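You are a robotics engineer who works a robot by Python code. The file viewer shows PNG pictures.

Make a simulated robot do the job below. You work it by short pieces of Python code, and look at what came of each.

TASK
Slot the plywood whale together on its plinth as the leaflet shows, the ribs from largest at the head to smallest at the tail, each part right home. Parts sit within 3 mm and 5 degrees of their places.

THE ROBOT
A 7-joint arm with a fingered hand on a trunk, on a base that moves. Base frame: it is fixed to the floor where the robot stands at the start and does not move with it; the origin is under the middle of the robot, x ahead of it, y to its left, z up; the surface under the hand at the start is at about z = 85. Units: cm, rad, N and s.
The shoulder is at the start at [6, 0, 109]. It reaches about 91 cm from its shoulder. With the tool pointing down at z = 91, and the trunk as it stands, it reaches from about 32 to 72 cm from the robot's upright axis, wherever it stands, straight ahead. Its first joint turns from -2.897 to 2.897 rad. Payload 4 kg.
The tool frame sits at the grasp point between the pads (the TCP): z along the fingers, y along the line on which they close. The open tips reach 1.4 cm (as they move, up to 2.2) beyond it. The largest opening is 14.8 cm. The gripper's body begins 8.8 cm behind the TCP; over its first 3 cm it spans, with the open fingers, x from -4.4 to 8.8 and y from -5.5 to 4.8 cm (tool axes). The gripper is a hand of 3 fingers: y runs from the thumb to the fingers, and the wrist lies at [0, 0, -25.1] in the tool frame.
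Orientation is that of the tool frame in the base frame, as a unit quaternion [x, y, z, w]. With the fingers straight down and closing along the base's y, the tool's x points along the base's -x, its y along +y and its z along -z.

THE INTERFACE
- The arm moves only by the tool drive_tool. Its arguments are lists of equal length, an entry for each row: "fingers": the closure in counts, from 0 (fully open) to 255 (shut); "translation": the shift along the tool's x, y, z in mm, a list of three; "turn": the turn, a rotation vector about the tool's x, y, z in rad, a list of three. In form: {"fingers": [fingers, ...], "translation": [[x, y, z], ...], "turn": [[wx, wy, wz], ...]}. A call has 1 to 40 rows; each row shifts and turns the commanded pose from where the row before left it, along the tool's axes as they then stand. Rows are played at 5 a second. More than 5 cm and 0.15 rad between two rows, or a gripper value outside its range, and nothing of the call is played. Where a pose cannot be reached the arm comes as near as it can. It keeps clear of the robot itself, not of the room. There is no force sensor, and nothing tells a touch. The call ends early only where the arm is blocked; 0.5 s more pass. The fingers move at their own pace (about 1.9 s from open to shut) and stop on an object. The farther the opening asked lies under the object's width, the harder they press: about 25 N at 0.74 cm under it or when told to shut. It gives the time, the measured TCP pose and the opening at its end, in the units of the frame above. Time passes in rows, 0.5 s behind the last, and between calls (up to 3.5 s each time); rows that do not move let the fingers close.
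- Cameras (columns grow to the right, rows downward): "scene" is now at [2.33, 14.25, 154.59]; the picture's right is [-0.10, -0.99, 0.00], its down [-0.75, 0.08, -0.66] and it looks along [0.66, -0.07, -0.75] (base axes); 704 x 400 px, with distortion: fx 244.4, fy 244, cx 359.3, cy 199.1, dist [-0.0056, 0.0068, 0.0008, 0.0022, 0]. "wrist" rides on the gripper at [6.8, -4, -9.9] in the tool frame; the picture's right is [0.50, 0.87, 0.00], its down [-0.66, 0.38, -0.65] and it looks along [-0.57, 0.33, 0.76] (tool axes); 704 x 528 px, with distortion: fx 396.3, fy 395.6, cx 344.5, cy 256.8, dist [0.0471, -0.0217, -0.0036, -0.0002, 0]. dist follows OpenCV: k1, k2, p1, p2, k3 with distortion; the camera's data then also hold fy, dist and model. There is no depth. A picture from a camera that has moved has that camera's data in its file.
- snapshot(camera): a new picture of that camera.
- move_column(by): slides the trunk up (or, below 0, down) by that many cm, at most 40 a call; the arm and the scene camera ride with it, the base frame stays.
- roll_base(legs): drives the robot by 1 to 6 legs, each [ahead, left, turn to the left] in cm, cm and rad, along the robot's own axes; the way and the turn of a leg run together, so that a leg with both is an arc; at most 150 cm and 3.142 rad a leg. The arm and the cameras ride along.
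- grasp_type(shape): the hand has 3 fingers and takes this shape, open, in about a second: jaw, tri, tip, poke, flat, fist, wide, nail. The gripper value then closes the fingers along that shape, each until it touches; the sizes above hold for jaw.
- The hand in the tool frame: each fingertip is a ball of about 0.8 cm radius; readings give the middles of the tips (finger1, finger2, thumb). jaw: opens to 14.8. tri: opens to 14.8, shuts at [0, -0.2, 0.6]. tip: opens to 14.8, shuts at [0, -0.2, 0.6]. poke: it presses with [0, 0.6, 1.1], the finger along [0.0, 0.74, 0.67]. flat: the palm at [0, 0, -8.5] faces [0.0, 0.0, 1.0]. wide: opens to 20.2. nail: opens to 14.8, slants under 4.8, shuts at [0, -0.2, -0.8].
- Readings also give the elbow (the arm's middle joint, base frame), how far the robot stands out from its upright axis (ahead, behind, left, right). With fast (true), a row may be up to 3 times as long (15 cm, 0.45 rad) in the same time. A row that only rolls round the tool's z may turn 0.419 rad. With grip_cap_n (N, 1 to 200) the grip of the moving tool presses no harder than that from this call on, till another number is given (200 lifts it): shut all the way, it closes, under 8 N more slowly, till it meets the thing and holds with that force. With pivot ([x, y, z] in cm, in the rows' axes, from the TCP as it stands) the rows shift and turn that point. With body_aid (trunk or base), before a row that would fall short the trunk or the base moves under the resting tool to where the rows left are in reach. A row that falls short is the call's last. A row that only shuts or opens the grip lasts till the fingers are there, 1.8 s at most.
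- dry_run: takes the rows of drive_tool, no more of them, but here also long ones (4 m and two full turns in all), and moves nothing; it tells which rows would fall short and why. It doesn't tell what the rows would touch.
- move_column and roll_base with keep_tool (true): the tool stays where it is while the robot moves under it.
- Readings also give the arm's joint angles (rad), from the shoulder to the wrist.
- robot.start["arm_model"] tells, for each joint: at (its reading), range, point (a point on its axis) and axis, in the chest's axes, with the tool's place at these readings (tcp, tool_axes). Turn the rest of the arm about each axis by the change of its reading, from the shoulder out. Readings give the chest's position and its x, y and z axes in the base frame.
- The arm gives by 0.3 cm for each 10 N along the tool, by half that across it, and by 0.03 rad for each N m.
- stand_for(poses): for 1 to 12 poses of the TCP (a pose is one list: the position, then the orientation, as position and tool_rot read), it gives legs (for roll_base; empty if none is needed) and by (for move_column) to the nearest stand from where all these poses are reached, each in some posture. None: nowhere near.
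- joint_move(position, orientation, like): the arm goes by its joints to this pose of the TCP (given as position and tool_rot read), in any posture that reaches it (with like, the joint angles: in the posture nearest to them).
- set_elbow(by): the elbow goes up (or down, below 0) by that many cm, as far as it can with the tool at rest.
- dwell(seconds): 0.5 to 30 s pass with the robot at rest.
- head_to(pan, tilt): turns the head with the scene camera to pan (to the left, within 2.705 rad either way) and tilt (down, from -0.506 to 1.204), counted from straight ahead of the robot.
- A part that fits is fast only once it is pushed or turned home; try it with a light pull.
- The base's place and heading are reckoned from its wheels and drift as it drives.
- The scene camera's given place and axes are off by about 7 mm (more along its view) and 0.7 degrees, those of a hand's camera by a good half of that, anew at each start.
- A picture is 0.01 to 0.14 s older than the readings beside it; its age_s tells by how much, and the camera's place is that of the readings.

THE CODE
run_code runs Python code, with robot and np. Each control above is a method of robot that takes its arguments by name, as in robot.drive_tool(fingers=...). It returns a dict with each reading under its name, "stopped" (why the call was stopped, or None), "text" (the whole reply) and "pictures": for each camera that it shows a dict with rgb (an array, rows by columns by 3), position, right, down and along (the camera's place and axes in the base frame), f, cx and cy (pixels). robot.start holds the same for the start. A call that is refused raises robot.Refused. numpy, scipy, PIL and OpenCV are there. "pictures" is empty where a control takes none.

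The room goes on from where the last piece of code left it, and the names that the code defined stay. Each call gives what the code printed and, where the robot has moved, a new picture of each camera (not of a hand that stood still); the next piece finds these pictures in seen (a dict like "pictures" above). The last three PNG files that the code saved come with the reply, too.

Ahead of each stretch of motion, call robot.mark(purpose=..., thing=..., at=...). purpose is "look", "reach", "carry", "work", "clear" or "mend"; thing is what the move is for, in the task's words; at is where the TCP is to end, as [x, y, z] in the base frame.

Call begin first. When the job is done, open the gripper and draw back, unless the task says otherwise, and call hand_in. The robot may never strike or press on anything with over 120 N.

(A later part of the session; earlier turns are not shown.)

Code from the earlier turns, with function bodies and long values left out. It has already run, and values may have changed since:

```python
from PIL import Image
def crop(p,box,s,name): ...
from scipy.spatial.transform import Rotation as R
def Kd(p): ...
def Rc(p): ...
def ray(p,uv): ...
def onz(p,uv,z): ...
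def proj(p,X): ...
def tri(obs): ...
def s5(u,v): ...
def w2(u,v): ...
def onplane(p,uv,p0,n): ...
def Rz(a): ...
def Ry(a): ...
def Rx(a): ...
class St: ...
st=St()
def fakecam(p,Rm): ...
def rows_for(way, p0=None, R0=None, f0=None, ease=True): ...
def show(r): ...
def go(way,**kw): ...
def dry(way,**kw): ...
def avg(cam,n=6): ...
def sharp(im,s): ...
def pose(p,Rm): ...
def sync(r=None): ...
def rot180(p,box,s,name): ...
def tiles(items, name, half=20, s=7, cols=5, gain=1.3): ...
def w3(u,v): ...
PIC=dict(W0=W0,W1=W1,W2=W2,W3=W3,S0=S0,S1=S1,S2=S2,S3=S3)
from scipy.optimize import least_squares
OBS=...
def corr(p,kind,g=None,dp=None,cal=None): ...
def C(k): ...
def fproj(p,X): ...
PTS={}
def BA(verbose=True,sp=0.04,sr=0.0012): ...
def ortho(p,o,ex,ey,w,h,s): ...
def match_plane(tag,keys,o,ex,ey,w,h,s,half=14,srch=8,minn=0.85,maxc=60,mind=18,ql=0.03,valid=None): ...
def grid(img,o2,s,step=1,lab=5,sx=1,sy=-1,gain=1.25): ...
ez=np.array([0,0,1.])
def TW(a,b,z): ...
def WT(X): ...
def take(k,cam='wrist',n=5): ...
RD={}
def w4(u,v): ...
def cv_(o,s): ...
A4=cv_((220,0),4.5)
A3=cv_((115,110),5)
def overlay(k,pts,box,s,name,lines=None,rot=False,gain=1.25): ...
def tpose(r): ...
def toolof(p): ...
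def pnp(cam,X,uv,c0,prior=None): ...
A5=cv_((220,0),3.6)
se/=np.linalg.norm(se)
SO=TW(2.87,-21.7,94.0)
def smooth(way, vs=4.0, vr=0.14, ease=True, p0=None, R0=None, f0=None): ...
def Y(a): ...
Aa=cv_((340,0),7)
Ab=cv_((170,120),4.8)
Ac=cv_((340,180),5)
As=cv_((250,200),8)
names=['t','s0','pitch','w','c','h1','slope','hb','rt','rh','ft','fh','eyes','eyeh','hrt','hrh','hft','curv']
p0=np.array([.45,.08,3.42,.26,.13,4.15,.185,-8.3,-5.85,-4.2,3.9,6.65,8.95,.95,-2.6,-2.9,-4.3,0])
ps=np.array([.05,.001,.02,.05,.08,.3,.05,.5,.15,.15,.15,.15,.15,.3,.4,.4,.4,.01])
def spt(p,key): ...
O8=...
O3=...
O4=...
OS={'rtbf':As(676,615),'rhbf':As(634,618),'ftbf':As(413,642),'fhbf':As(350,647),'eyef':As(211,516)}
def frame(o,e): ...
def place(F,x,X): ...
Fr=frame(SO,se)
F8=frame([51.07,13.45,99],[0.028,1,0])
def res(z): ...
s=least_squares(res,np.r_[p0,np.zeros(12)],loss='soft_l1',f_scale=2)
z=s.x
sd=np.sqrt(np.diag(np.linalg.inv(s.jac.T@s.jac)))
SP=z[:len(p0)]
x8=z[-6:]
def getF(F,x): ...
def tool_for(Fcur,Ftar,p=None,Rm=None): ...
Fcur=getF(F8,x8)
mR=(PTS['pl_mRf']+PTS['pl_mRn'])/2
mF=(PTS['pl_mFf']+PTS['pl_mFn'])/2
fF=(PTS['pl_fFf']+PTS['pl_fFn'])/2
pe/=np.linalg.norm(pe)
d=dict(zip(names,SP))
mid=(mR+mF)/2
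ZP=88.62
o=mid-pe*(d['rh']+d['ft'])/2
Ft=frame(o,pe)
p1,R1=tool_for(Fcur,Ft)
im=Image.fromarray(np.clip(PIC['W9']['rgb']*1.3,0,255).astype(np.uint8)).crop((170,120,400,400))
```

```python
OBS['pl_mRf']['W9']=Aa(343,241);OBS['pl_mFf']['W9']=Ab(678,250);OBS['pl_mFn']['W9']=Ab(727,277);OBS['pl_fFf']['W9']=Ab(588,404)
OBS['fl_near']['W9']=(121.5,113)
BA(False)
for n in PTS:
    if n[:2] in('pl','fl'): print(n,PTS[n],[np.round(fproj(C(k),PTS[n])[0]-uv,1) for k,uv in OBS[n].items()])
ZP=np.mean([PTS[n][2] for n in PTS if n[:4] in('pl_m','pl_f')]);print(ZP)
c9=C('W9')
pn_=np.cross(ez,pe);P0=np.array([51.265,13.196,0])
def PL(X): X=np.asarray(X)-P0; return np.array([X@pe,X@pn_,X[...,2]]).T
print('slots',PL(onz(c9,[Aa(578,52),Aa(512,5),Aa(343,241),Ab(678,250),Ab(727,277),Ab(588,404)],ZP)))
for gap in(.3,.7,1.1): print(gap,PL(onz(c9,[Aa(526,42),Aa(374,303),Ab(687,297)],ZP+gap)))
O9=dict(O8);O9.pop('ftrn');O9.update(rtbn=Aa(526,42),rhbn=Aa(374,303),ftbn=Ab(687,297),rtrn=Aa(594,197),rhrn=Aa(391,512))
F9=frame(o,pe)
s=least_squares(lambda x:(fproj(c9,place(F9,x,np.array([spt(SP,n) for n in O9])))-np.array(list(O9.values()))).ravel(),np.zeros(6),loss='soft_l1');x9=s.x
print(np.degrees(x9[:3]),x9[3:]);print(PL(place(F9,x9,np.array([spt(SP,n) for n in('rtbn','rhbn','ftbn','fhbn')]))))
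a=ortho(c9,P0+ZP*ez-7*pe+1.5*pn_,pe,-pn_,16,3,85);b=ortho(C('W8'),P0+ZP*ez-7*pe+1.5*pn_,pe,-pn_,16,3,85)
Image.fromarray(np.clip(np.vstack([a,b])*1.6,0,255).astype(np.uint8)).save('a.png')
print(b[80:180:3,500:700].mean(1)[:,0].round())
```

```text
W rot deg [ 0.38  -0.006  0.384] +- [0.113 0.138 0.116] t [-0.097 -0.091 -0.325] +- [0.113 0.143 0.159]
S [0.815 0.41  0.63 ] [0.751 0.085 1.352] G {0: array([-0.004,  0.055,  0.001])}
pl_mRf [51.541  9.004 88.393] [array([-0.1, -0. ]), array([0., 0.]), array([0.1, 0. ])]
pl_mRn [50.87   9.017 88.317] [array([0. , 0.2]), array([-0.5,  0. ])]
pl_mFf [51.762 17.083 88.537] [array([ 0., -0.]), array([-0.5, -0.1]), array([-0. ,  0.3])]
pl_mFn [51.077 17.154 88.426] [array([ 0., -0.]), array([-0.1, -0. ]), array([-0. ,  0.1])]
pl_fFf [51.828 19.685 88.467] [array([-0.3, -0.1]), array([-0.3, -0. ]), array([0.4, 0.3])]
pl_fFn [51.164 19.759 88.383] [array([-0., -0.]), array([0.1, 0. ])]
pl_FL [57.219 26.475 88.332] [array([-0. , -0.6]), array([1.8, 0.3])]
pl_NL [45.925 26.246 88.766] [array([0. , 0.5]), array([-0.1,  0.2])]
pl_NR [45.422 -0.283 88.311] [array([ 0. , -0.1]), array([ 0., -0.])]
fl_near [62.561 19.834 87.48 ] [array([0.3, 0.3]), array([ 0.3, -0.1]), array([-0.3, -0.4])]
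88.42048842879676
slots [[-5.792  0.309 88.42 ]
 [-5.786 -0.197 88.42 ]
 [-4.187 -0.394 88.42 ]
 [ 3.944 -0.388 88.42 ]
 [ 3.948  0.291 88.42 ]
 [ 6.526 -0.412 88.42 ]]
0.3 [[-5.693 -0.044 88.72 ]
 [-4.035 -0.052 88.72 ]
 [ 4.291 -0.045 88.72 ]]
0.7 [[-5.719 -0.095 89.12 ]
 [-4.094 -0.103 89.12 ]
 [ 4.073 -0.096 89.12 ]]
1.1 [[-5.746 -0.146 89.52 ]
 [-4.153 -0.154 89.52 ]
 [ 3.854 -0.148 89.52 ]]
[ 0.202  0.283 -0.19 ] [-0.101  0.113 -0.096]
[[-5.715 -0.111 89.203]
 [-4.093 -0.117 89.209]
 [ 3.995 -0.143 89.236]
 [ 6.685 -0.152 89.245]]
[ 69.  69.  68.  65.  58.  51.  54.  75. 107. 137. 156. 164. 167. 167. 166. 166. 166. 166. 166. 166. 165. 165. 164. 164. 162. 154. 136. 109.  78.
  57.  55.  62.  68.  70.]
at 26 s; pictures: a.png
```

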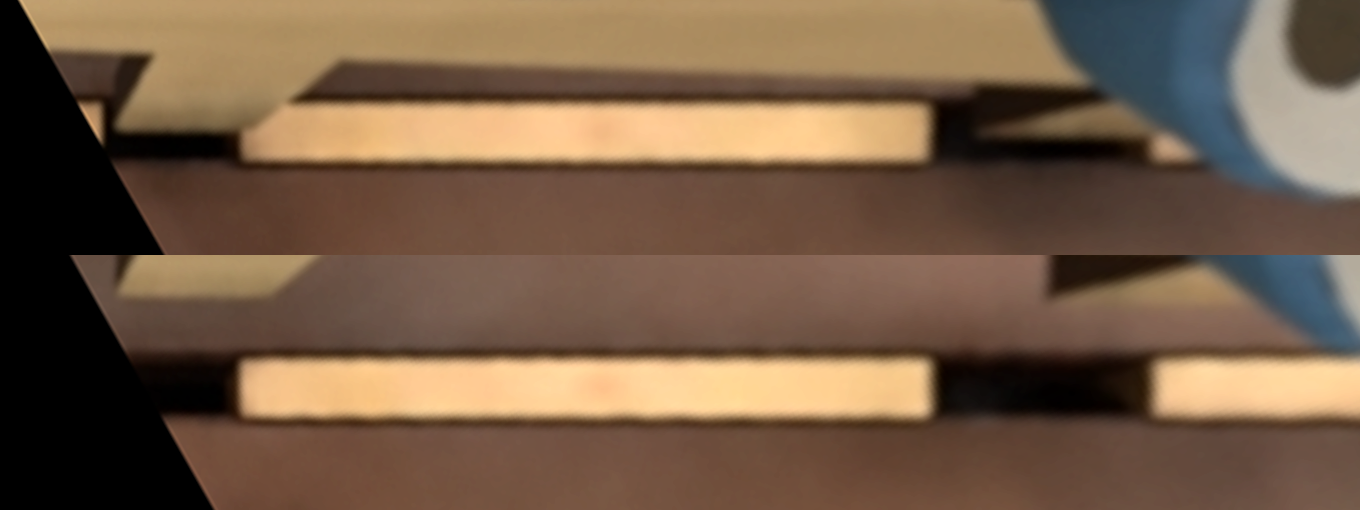

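```python
p1=st.p-0.235*pn_-0.085*pe+[0,0,-0.5]
robot.mark(purpose='carry',thing='spine',at=p1.tolist())
r=go([(p1,None,255,0.35)])
take('W10')
def plview(k,z,s0=-7,L=16,name='a.png',gain=1.6,s=85):
    a=ortho(C(k),P0+z*ez+s0*pe+1.5*pn_,pe,-pn_,L,3,s);return grid(a,(s0,1.5),s,step=0.5,lab=1,gain=gain)
Image.fromarray(np.vstack([plview('W10',ZP),plview('W10',ZP+.3)])).save('b.png')
sharp(Image.fromarray(PIC['W10']['rgb']).crop((340,0,530,190)),7).save('a.png')
print(toolof(PIC['W10'])[0]-toolof(PIC['W9'])[0],np.degrees(R.from_matrix(toolof(PIC['W10'])[1]@toolof(PIC['W9'])[1].T).as_rotvec()))
```

```text
t 26.5 stopped None pos [50.77, 13.18, 98.82] err [-0.098 -0.027 -0.043] roterr deg [ 0.004 -0.129 -0.094] open 0.01
  q [-1.0, 0.307, -0.354, 2.166, 0.103, 0.616, -2.532] elbow [29.22, 0.47, 146.52] base [14.51, -10.31, 0.002] chest [14.34, -10.12, 115.2] tips [[0.56, 0.45, 0.62], [-0.45, 0.35, 0.52], [0.03, -0.5, 0.48]]
[ 0.146 -0.036 -0.281] [-0.048 -0.291 -0.04 ]
at 27 s; pictures: scene, wrist, b.png, a.png
```

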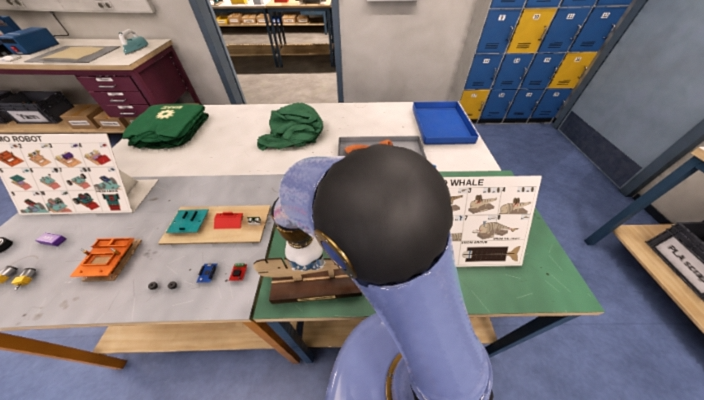

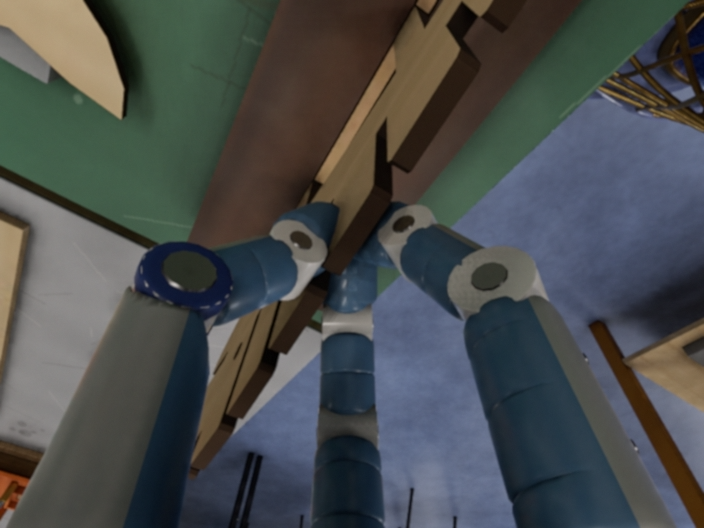

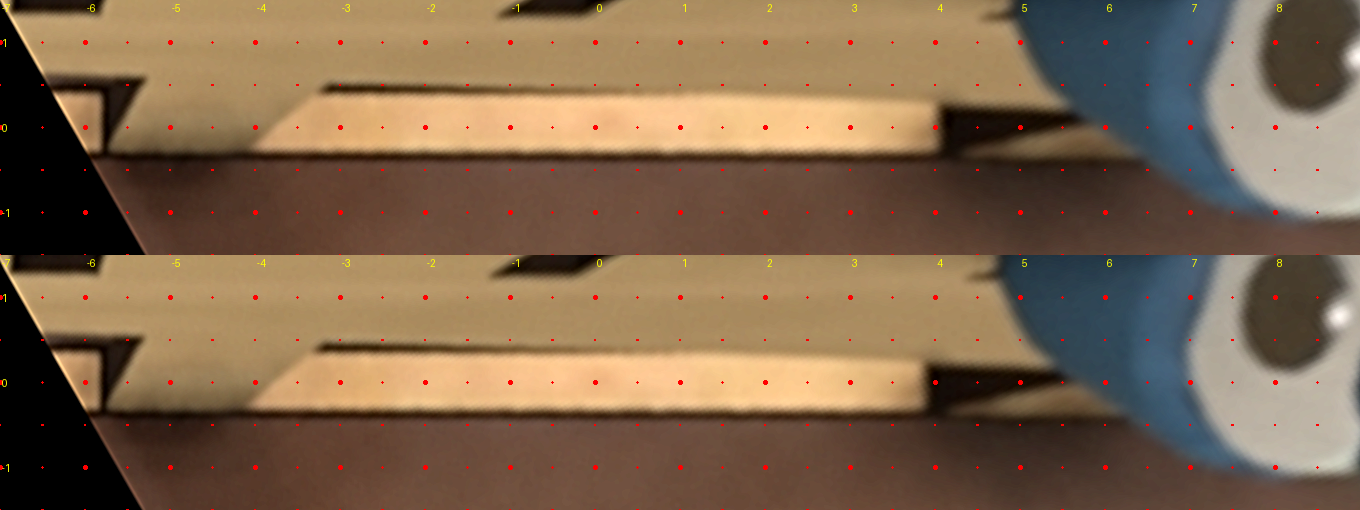

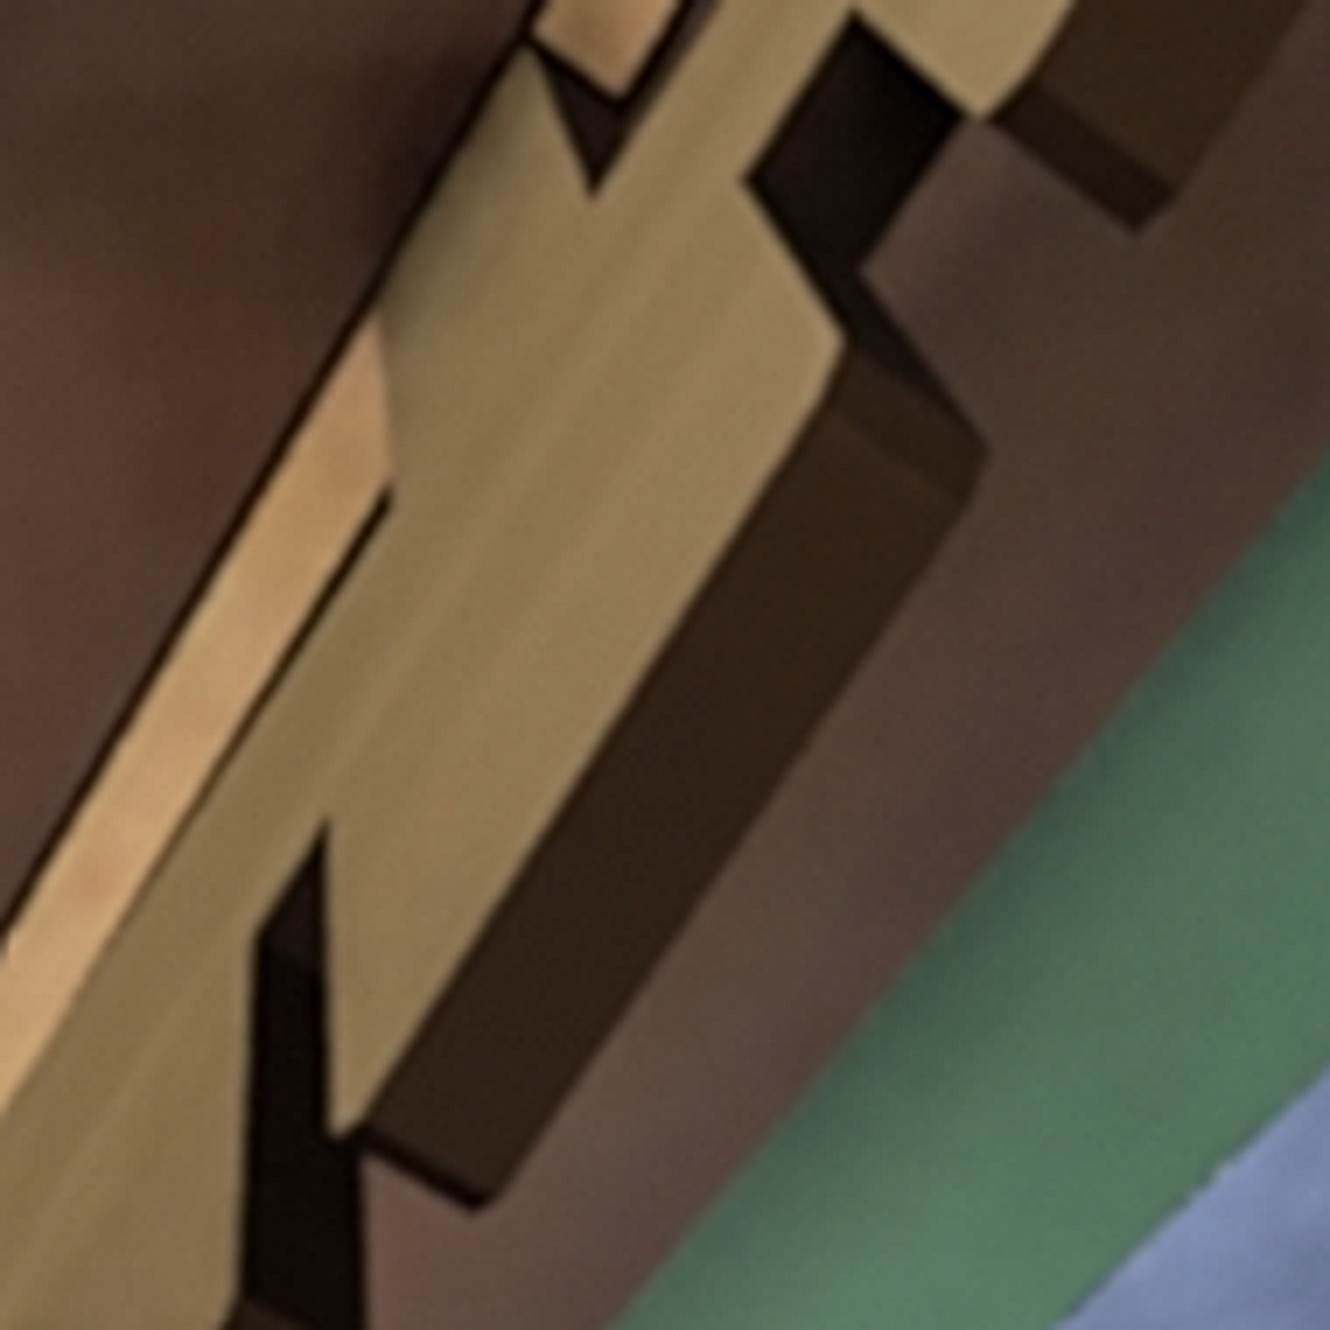

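```python
p1=st.p+0.05*pn_-0.04*pe+[0,0,-0.2]
robot.mark(purpose='carry',thing='spine',at=(p1+[0,0,-0.55]).tolist())
r=go([(p1,None,255,0.35),(p1+[0,0,-0.55],None,255,0.2)])
take('W11')
Image.fromarray(np.vstack([plview('W10',ZP),plview('W11',ZP)])).save('b.png')
sharp(Image.fromarray(PIC['W11']['rgb']).crop((340,0,530,190)),7).save('a.png')
```

```text
t 27.8 stopped None pos [50.81, 13.18, 98.07] err [-0.007  0.011 -0.043] roterr deg [ 0.086 -0.049 -0.09 ] open 0.01
  q [-0.991, 0.319, -0.347, 2.176, 0.11, 0.592, -2.541] elbow [28.91, 0.73, 145.94] base [14.51, -10.31, 0.002] chest [14.34, -10.12, 115.2] tips [[0.56, 0.45, 0.62], [-0.45, 0.35, 0.52], [0.03, -0.5, 0.48]]
at 28 s; pictures: scene, wrist, b.png, a.png
```

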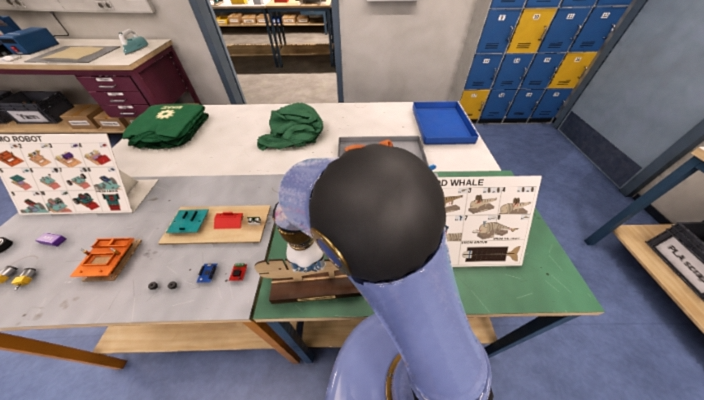

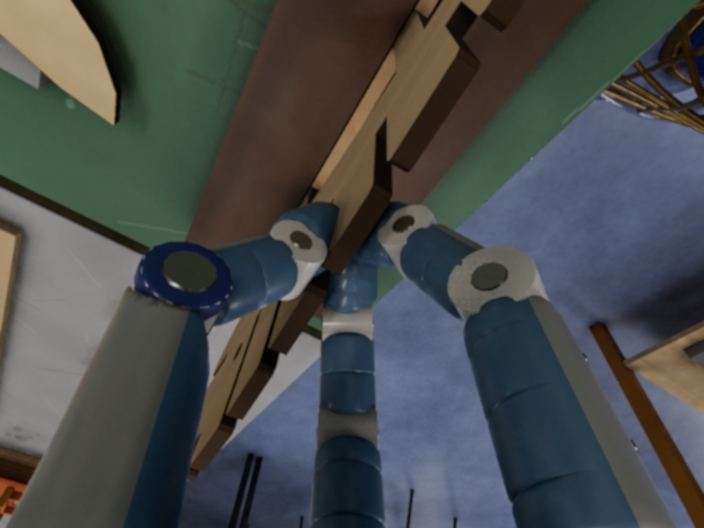

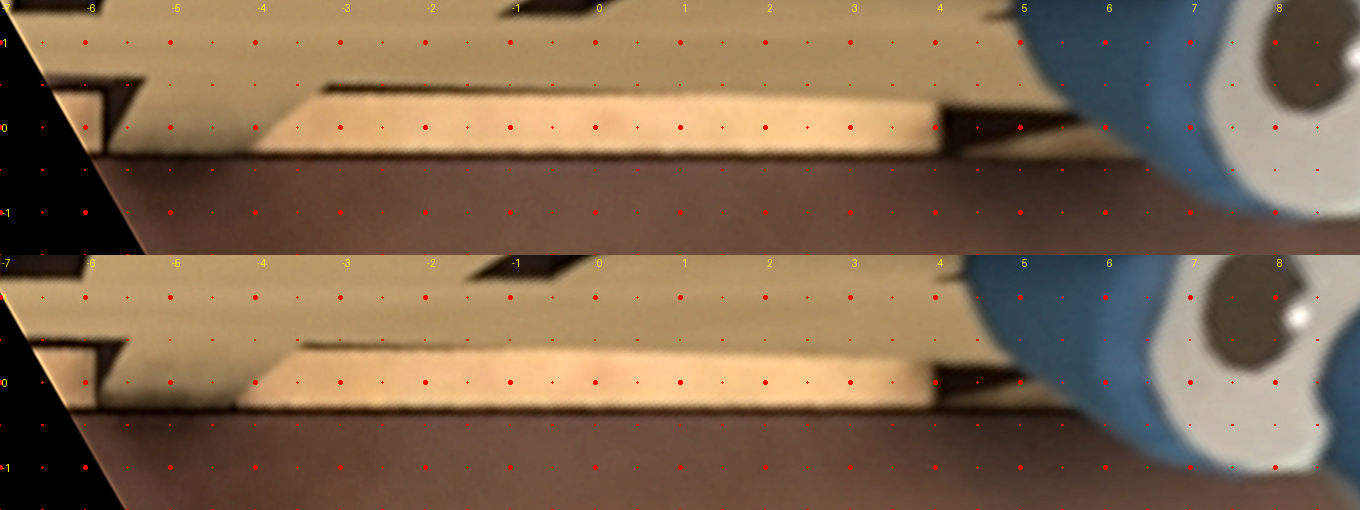

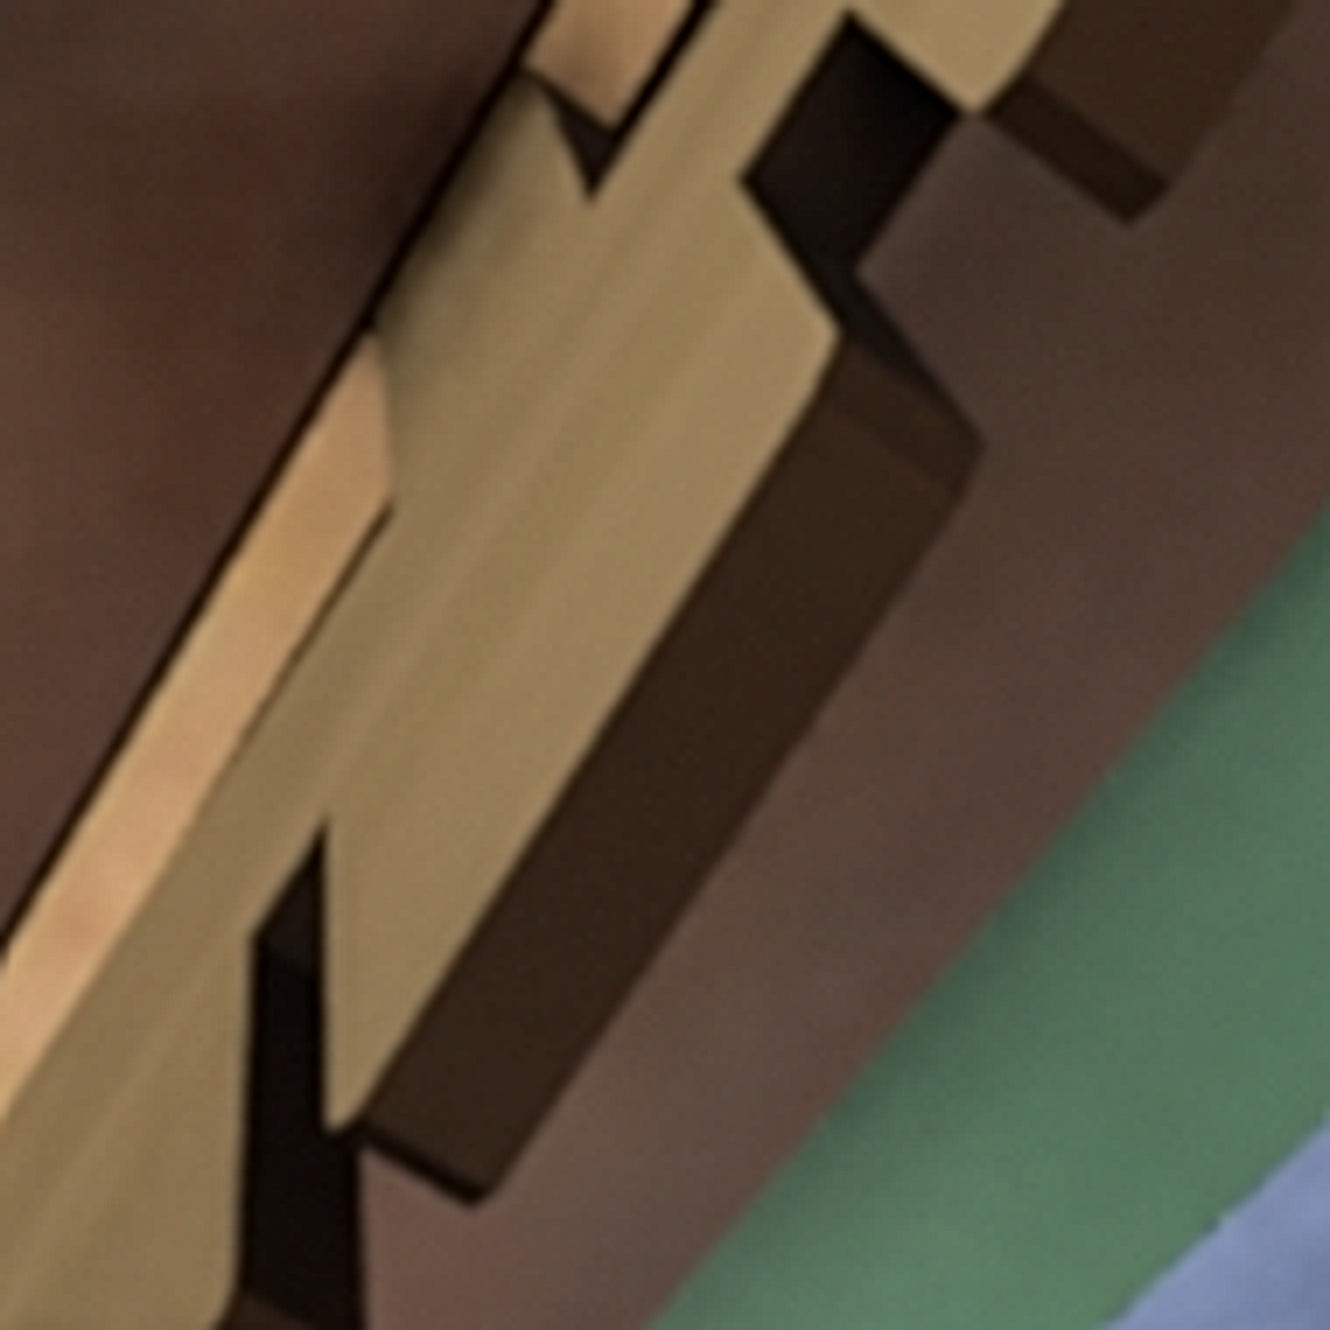

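```python
robot.mark(purpose='work',thing='spine',at=(st.p+[0,0,-1.8]).tolist())
r=go([(st.p+[0,0,-1.3],None,255,0.33)])
if r['position'][2]-st.p[2]<0.25:
    r=go([(st.p+[0,0,-0.5],None,255,0.25)])
take('W12');take('S12','scene')
crop(PIC['S12'],(240,220,380,310),8,'a.png')
```

```text
t 28.7 stopped None pos [50.8, 13.14, 96.93] err [-0.017 -0.029  0.117] roterr deg [ 0.084 -0.211 -0.091] open 0.01
  q [-0.979, 0.346, -0.333, 2.182, 0.122, 0.56, -2.55] elbow [29.44, 1.49, 145.82] base [14.51, -10.31, 0.002] chest [14.35, -10.1, 115.33] tips [[0.56, 0.45, 0.62], [-0.45, 0.35, 0.52], [0.03, -0.5, 0.48]]
t 29.3 stopped None pos [50.84, 13.02, 96.93] err [ 0.023 -0.149  0.617] roterr deg [ 0.317 -0.458  0.08 ] open 0.01
  q [-0.976, 0.347, -0.332, 2.185, 0.122, 0.552, -2.552] elbow [29.78, 1.43, 145.73] base [14.51, -10.31, 0.002] chest [14.31, -10.1, 115.34] tips [[0.56, 0.45, 0.62], [-0.45, 0.35, 0.52], [0.03, -0.5, 0.48]]
at 29 s; pictures: scene, wrist, a.png
```

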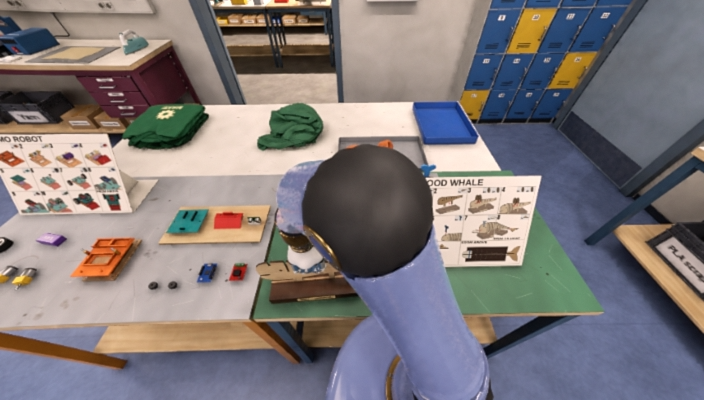

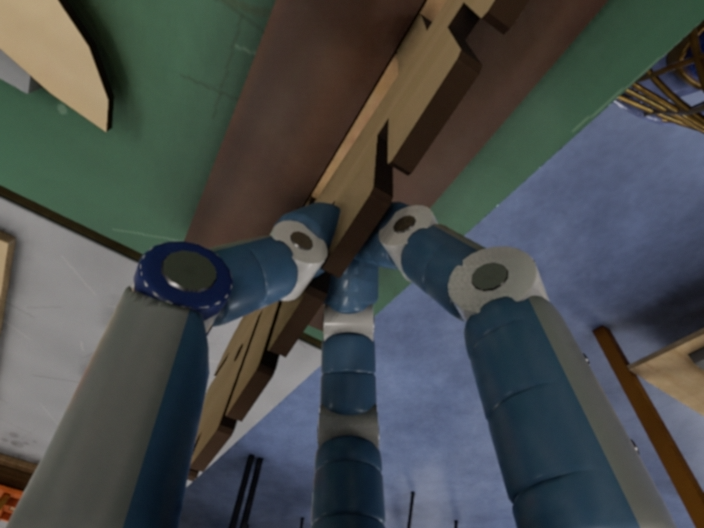

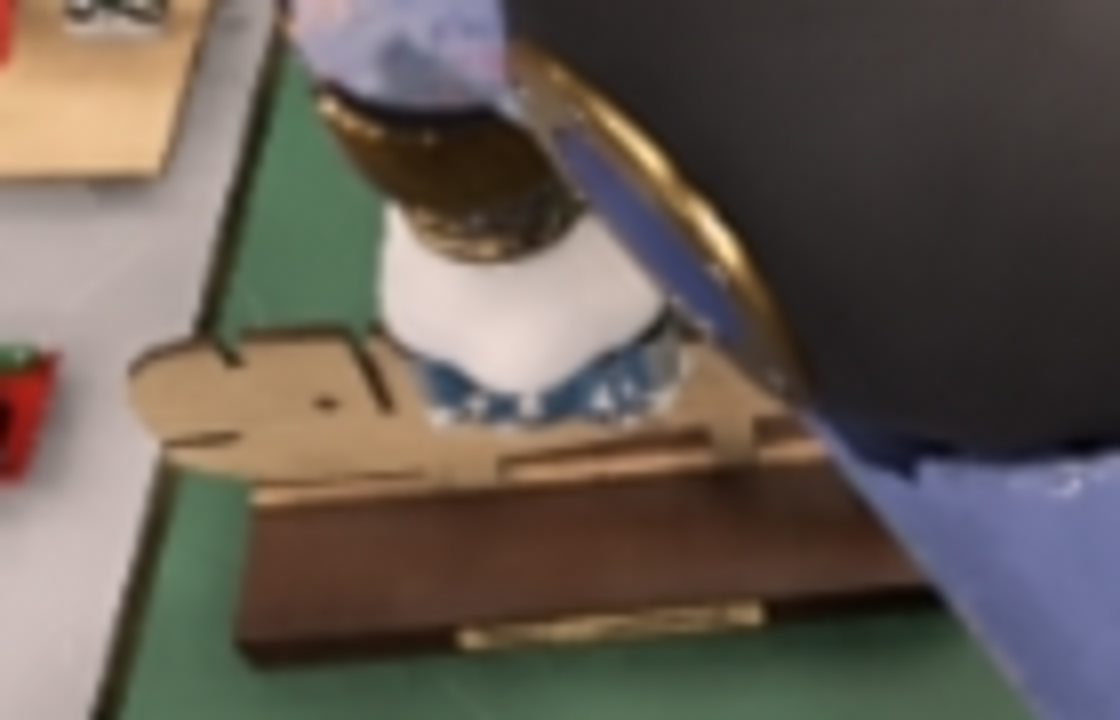

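```python
q0=st.p.copy()
robot.mark(purpose='clear',thing='spine',at=(q0+[0,0,-0.6]).tolist())
r=go([(q0+[0,0,-0.1],None,247,1),(q0+[0,0,-0.25],None,240,1),(q0+[0,0,-0.4],None,233,1),(q0+[0,0,-0.5],None,226,1),(q0+[0,0,-0.6],None,219,1)])
take('W13');take('S13','scene')
crop(PIC['S13'],(240,220,380,310),8,'a.png')
sharp(Image.fromarray(PIC['W13']['rgb']).crop((220,0,500,380)),3.6).save('b.png')
```

```text
t 30.8 stopped None pos [50.53, 13.21, 96.36] err [-0.287  0.041  0.647] roterr deg [ 0.158 -0.778 -0.09 ] open 2.36
  q [-0.979, 0.358, -0.328, 2.194, 0.124, 0.529, -2.545] elbow [29.65, 1.68, 145.62] base [14.49, -10.32, 0.002] chest [14.26, -10.11, 115.34] tips [[1.6, 0.94, 0.58], [-1.61, 0.93, 0.59], [-0.03, -1.33, 0.21]]
at 31 s; pictures: scene, wrist, a.png, b.png
```

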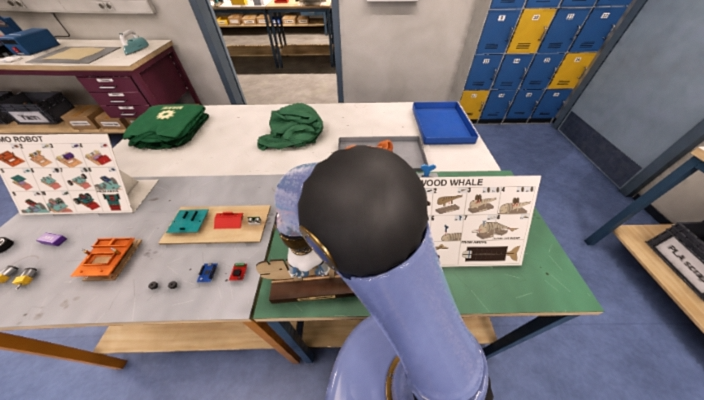

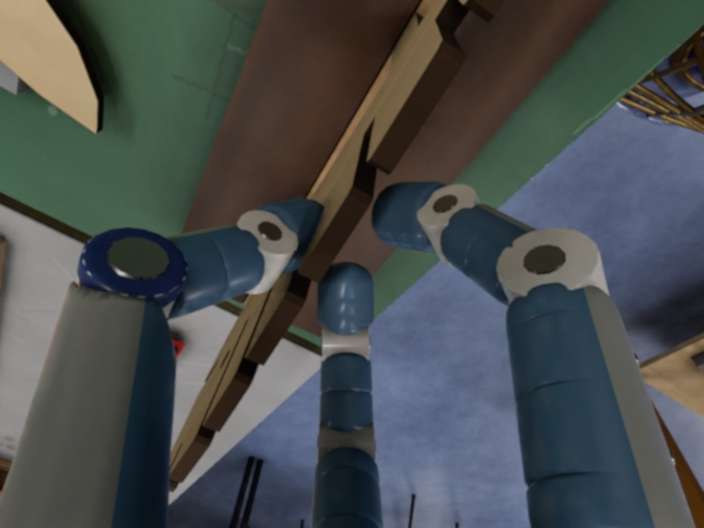

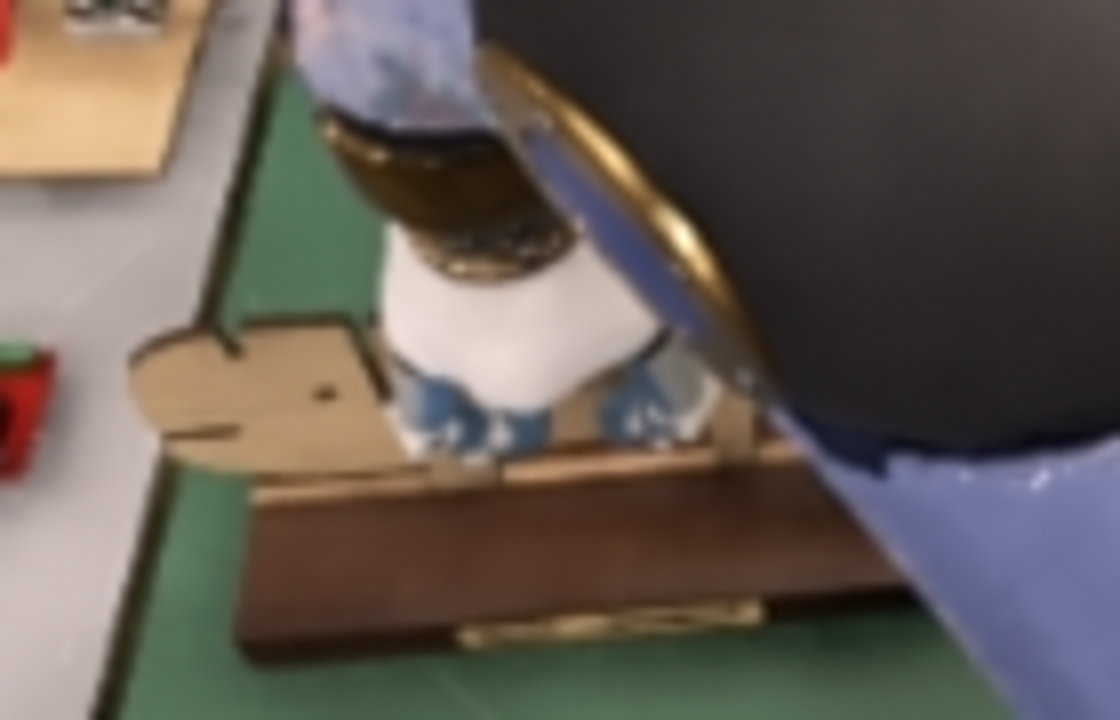

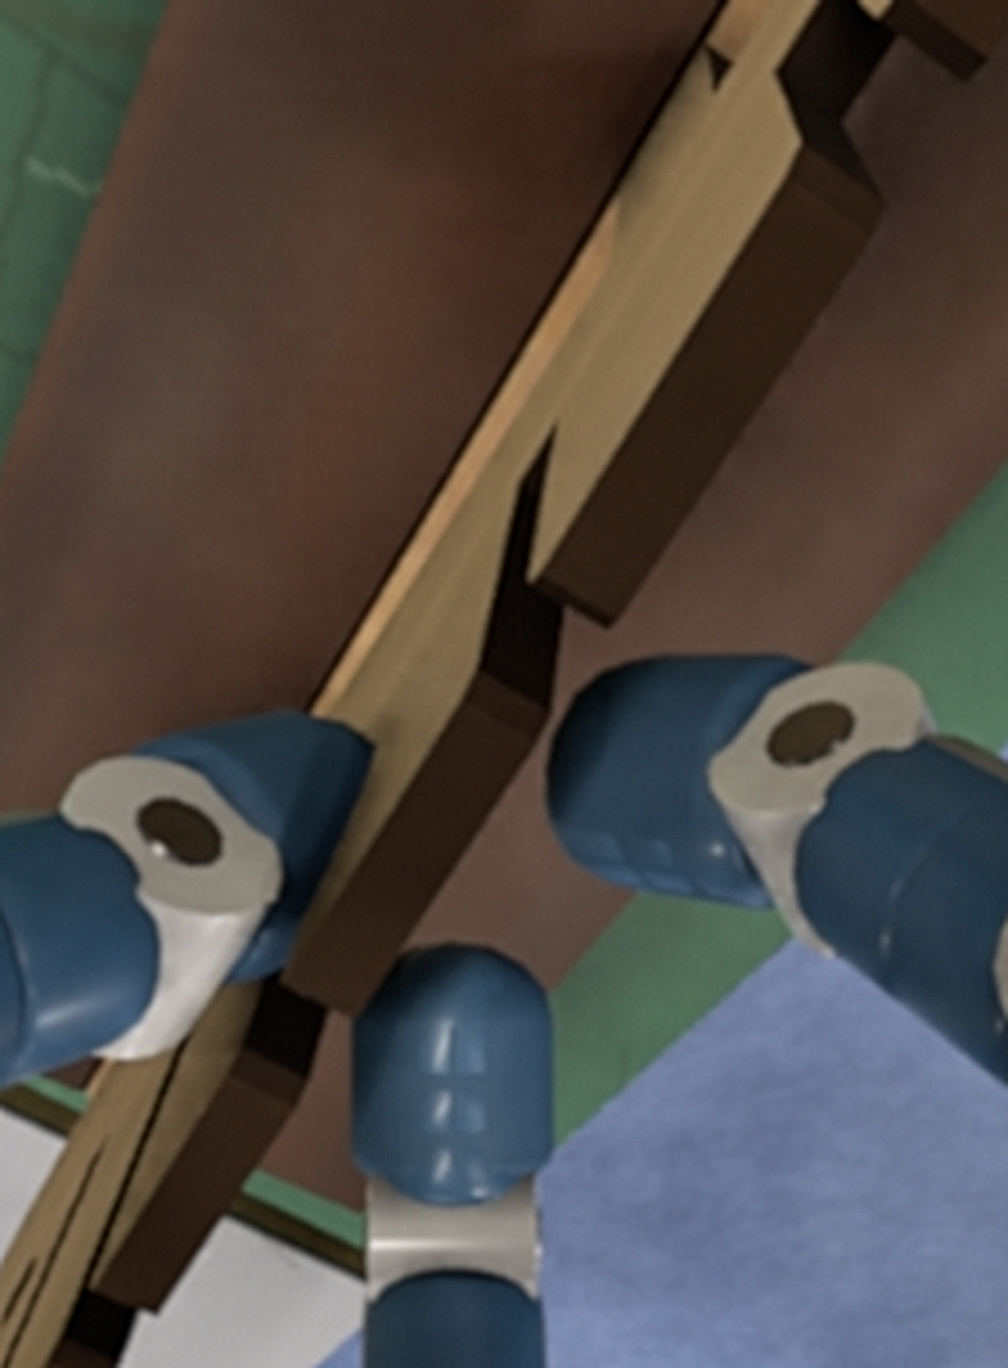

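```python
for k in('W9','W10','W11','W12','W13'):
    p_,R_=toolof(PIC[k]);print(k,p_,RD[k]['position'],np.degrees(R.from_matrix(R_@st.R.T).as_rotvec()))
print(st.p)
O13={'s5hbn':A5(778,72),'s5twf':A5(965,80),'s5tcf':A5(985,63),'s5hwn':A5(803,142),'s5hwf':A5(880,198),'s5hcn':A5(790,175),'s5hcf':A5(868,228),'s4tbn':A5(556,425),'s4hbn':A5(521,482),'s4twn':A5(531,585),'s4twf':A5(608,628),'s4hwn':A5(480,667),'s4hwf':A5(548,706),'s4hcn':A5(466,697),'s4hcf':A5(536,735),'s3tcn':A5(283,980),'s3hwn':A5(245,1043),'s3hwf':A5(308,1073),'s3hcn':A5(233,1072),'s3hcf':A5(297,1103),'s2tcn':A5(92,1289),'s2tcf':A5(158,1312),'eyen':A5(20,1289),'rtrn':A5(717,92)}
def fit_spine(k,O,F):
    c=C(k)
    s=least_squares(lambda x:(fproj(c,place(F,x,np.array([spt(SP,n) for n in O])))-np.array(list(O.values()))).ravel(),np.zeros(6),loss='soft_l1')
    print('rot',np.degrees(s.x[:3]),'o',PL(F[0]+s.x[3:]),'rms',np.sqrt((s.fun**2).mean()));return getF(F,s.x)
F13=fit_spine('W13',O13,F9)
print('legs',PL(F13[0]+np.array([[-5,0,-7.95],[5.2,0,-7.95]])@F13[1].T))
def tips_in(k,F):
    p_,R_=toolof(PIC[k]);return (p_+np.array(RD[k]['fingertips'])@R_.T-F[0])@F[1]
print(tips_in('W13',F13));print(tips_in('W9',getF(F9,x9)))
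```

```text
W9 [50.638 13.248 99.14 ] [50.63, 13.24, 99.31] [-0.018  0.247 -0.106]
W10 [50.785 13.212 98.86 ] [50.77, 13.18, 98.82] [-0.065 -0.044 -0.147]
W11 [50.728 13.03  98.17 ] [50.81, 13.18, 98.07] [-0.041 -0.091 -0.027]
W12 [50.904 13.015 97.087] [50.84, 13.02, 96.93] [ 0.211 -0.571 -0.033]
W13 [50.574 13.043 96.345] [50.53, 13.21, 96.36] [ 0.187 -0.764 -0.081]
[50.817 13.169 95.713]
rot [0.368 2.14  0.067] o [-0.113 -0.305 94.987] rms 0.711381322251888
legs [[-5.07  -0.012 87.016]
 [ 5.13  -0.001 87.071]]
[[-1.643  1.895  0.604]
 [ 1.567  1.884  0.625]
 [-0.019 -0.305  1.291]]
[[-0.627  0.928  1.299]
 [ 0.383  0.841  1.414]
 [-0.095 -0.005  1.522]]
at 31 s; pictures: none, as the robot has not moved
```

```python
q0=st.p.copy()
r=go([(q0+[0,0,-0.1],None,212,1),(q0+[0,0,-0.2],None,205,1),(q0+[0,0,-0.2],None,198,1)])
take('W14');take('S14','scene')
crop(PIC['S14'],(240,220,380,310),8,'a.png')
sharp(Image.fromarray(PIC['W14']['rgb']).crop((220,0,500,380)),3.6).save('b.png')
```

```text
t 31.9 stopped None pos [50.76, 13.08, 95.46] err [-0.057 -0.089 -0.053] roterr deg [ 0.004 -0.129 -0.094] open 3.31
  q [-0.96, 0.38, -0.316, 2.19, 0.14, 0.518, -2.564] elbow [30.49, 1.91, 145.04] base [14.51, -10.31, 0.002] chest [14.45, -10.12, 115.35] tips [[2.11, 1.24, 0.52], [-2.12, 1.19, 0.61], [-0.02, -2.54, 0.63]]
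at 32 s; pictures: scene, wrist, a.png, b.png
```

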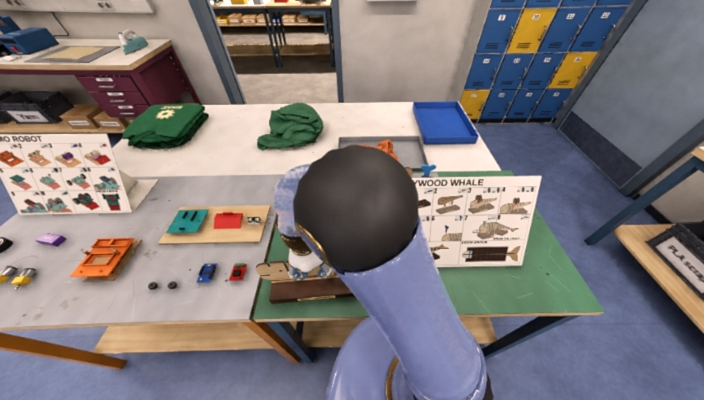

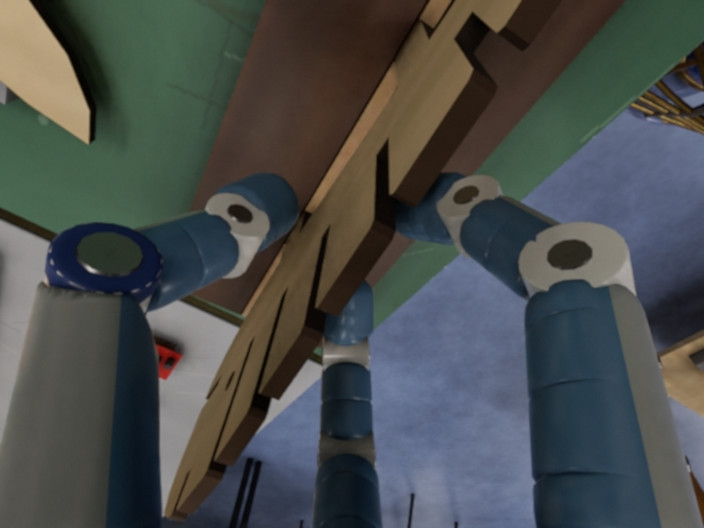

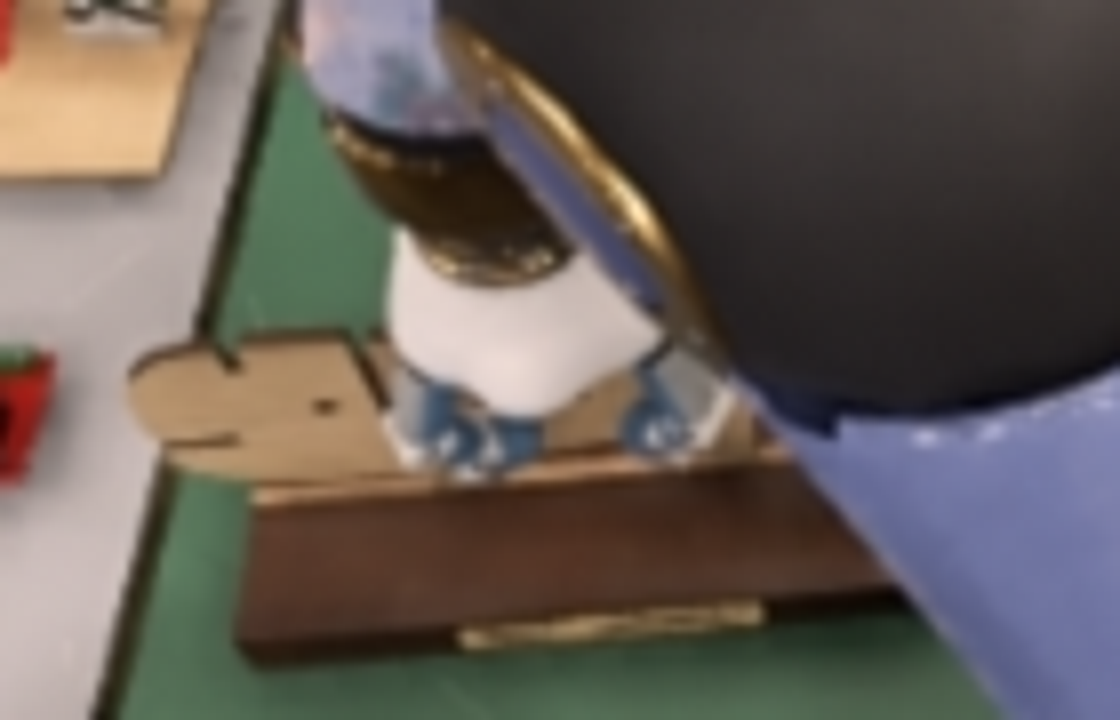

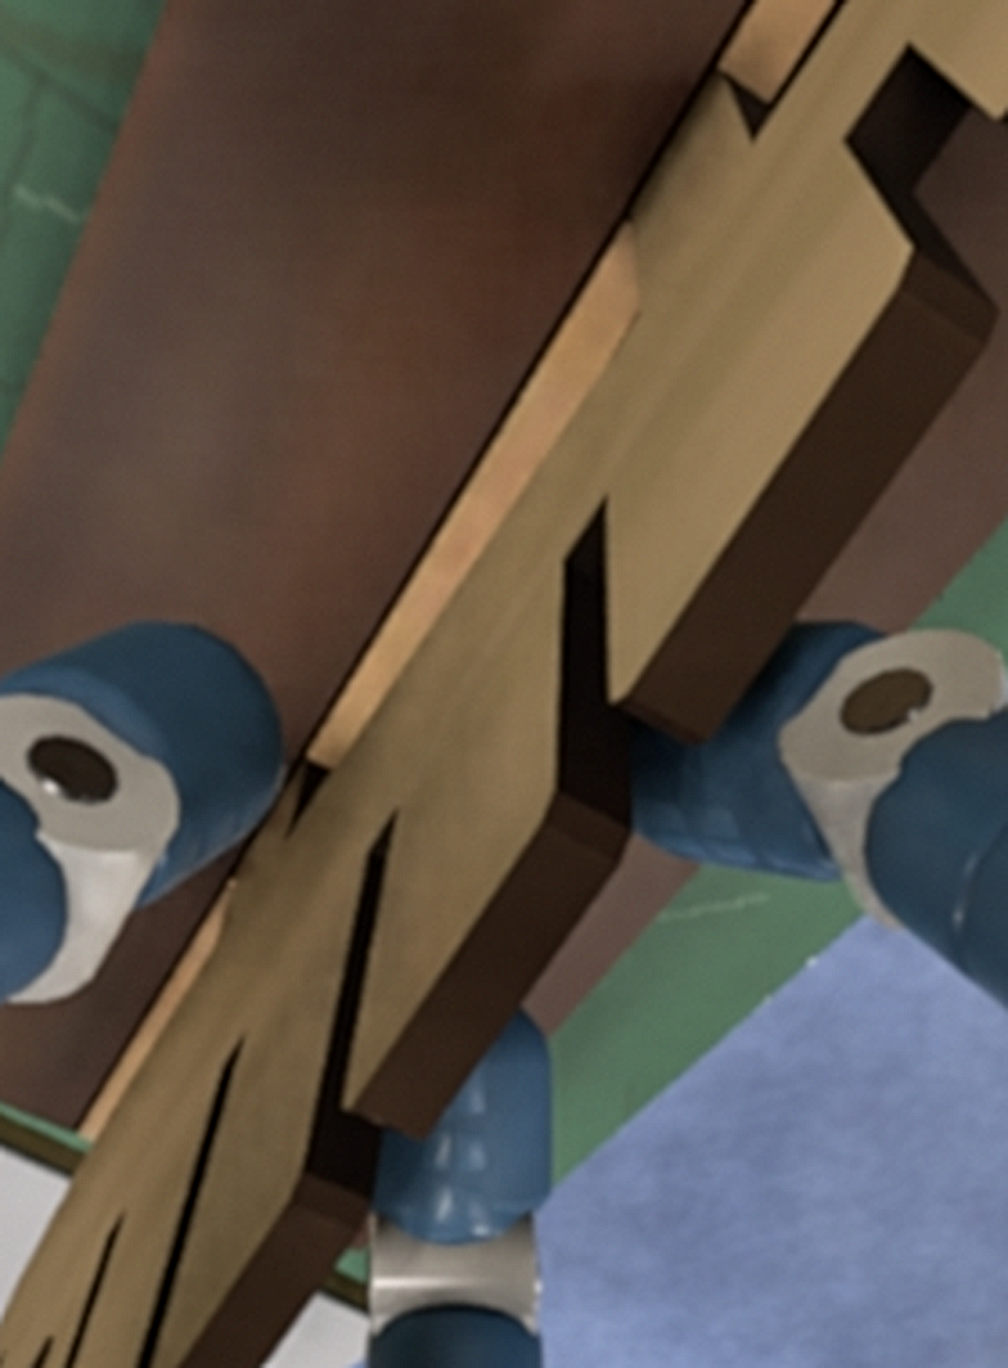

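```python
O14={'s5tbn':A5(910,43),'s5hbn':A5(846,139),'s5hbf':A5(915,192),'s5hwn':A5(914,247),'s5hwf':A5(997,308),'s5hcn':A5(901,282),'s5hcf':A5(985,343),'s4tbn':A5(606,495),'s4hbn':A5(566,558),'s4twn':A5(612,704),'s4twf':A5(697,745),'s4hwn':A5(557,791),'s4hwf':A5(630,831),'s4hcn':A5(546,822),'s4hcf':A5(618,863),'s3tbn':A5(398,809),'s3hbn':A5(371,853),'s3tcn':A5(351,1108),'s3tcf':A5(420,1141),'s3hwn':A5(303,1173),'s3hwf':A5(372,1205),'s2tbn':A5(243,1037),'s1tbn':A5(121,1216),'rtrn':A5(754,141),'rhrn':A5(640,312)}
F14=fit_spine('W14',O14,F9)
print(tips_in('W14',F14))
p_,R_=toolof(PIC['W14']);print('tcp in spine',(p_-F14[0])@F14[1],np.degrees(R.from_matrix(F14[1].T@R_@Y(0).T).as_euler('zyx')))
print('strip',PL(onz(C('W14'),[A5(719,71),A5(769,103),A5(306,757),A5(75,1131)],ZP)))
print(F14)
```

```text
rot [0.344 0.134 0.147] o [-0.07  -0.068 95.179] rms 0.8029047940230283
[[-2.174  1.691 -0.203]
 [ 2.057  1.621 -0.267]
 [-0.056 -2.09   0.032]]
tcp in spine [-0.07   0.496  0.435] [-0.199 -0.274 -5.059]
strip [[-5.842 -0.324 88.42 ]
 [-5.872  0.299 88.42 ]
 [ 4.015 -0.349 88.42 ]
 [13.563 -0.412 88.42 ]]
(array([51.331, 13.124, 95.179]), array([[ 0.024, -1.   ,  0.002],
       [ 1.   ,  0.024, -0.006],
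       [ 0.006,  0.002,  1.   ]]))
at 32 s; pictures: none, as the robot has not moved
```

```python
SF=frame([51.31,13.15,95.15],pe)
def SW(s,n,h): return SF[0]+SF[1]@np.array([s,n,h],float)
YS=np.degrees(np.arctan2(-pe[0],pe[1]))
q=SW(0,0.3,-1.1)+[0.05,0.05,0.05]
robot.mark(purpose='work',thing='spine',at=q.tolist())
r=go([(q,Y(90+YS),205,0.6,0.04),(q,None,255,1),(q,None,255,1)],grip_cap_n=8)
take('W15')
r=go([(q+[0,0,0.35],None,255,0.2)])
take('W16')
a=[np.array(sharp(Image.fromarray(PIC[k]['rgb']).crop((220,0,500,330)),2.6)) for k in('W15','W16')]
Image.fromarray(np.hstack(a)).save('a.png')
```

```text
t 34.4 stopped None pos [50.97, 13.2, 94.07] err [-0.09  -0.008 -0.03 ] roterr deg [-0.08   0.082  0.07 ] open 0.92
  q [-0.871, 0.454, -0.258, 2.121, 0.202, 0.593, -2.648] elbow [32.63, 2.89, 144.08] base [14.51, -10.31, 0.002] chest [14.45, -10.11, 115.35] tips [[1.12, 0.64, 0.57], [-0.46, 0.53, 0.63], [-0.01, -1.39, 0.65]]
t 35.0 stopped None pos [51.07, 13.18, 94.27] err [ 0.01  -0.028 -0.18 ] roterr deg [-0.08   0.082  0.07 ] open 0.64
  q [-0.873, 0.447, -0.26, 2.119, 0.199, 0.6, -2.642] elbow [32.73, 3.15, 144.11] base [14.51, -10.31, 0.002] chest [14.45, -10.12, 115.36] tips [[0.69, 0.52, 0.35], [-0.51, 0.46, 0.41], [-0.03, -1.22, 0.53]]
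at 35 s; pictures: scene, wrist, a.png
```

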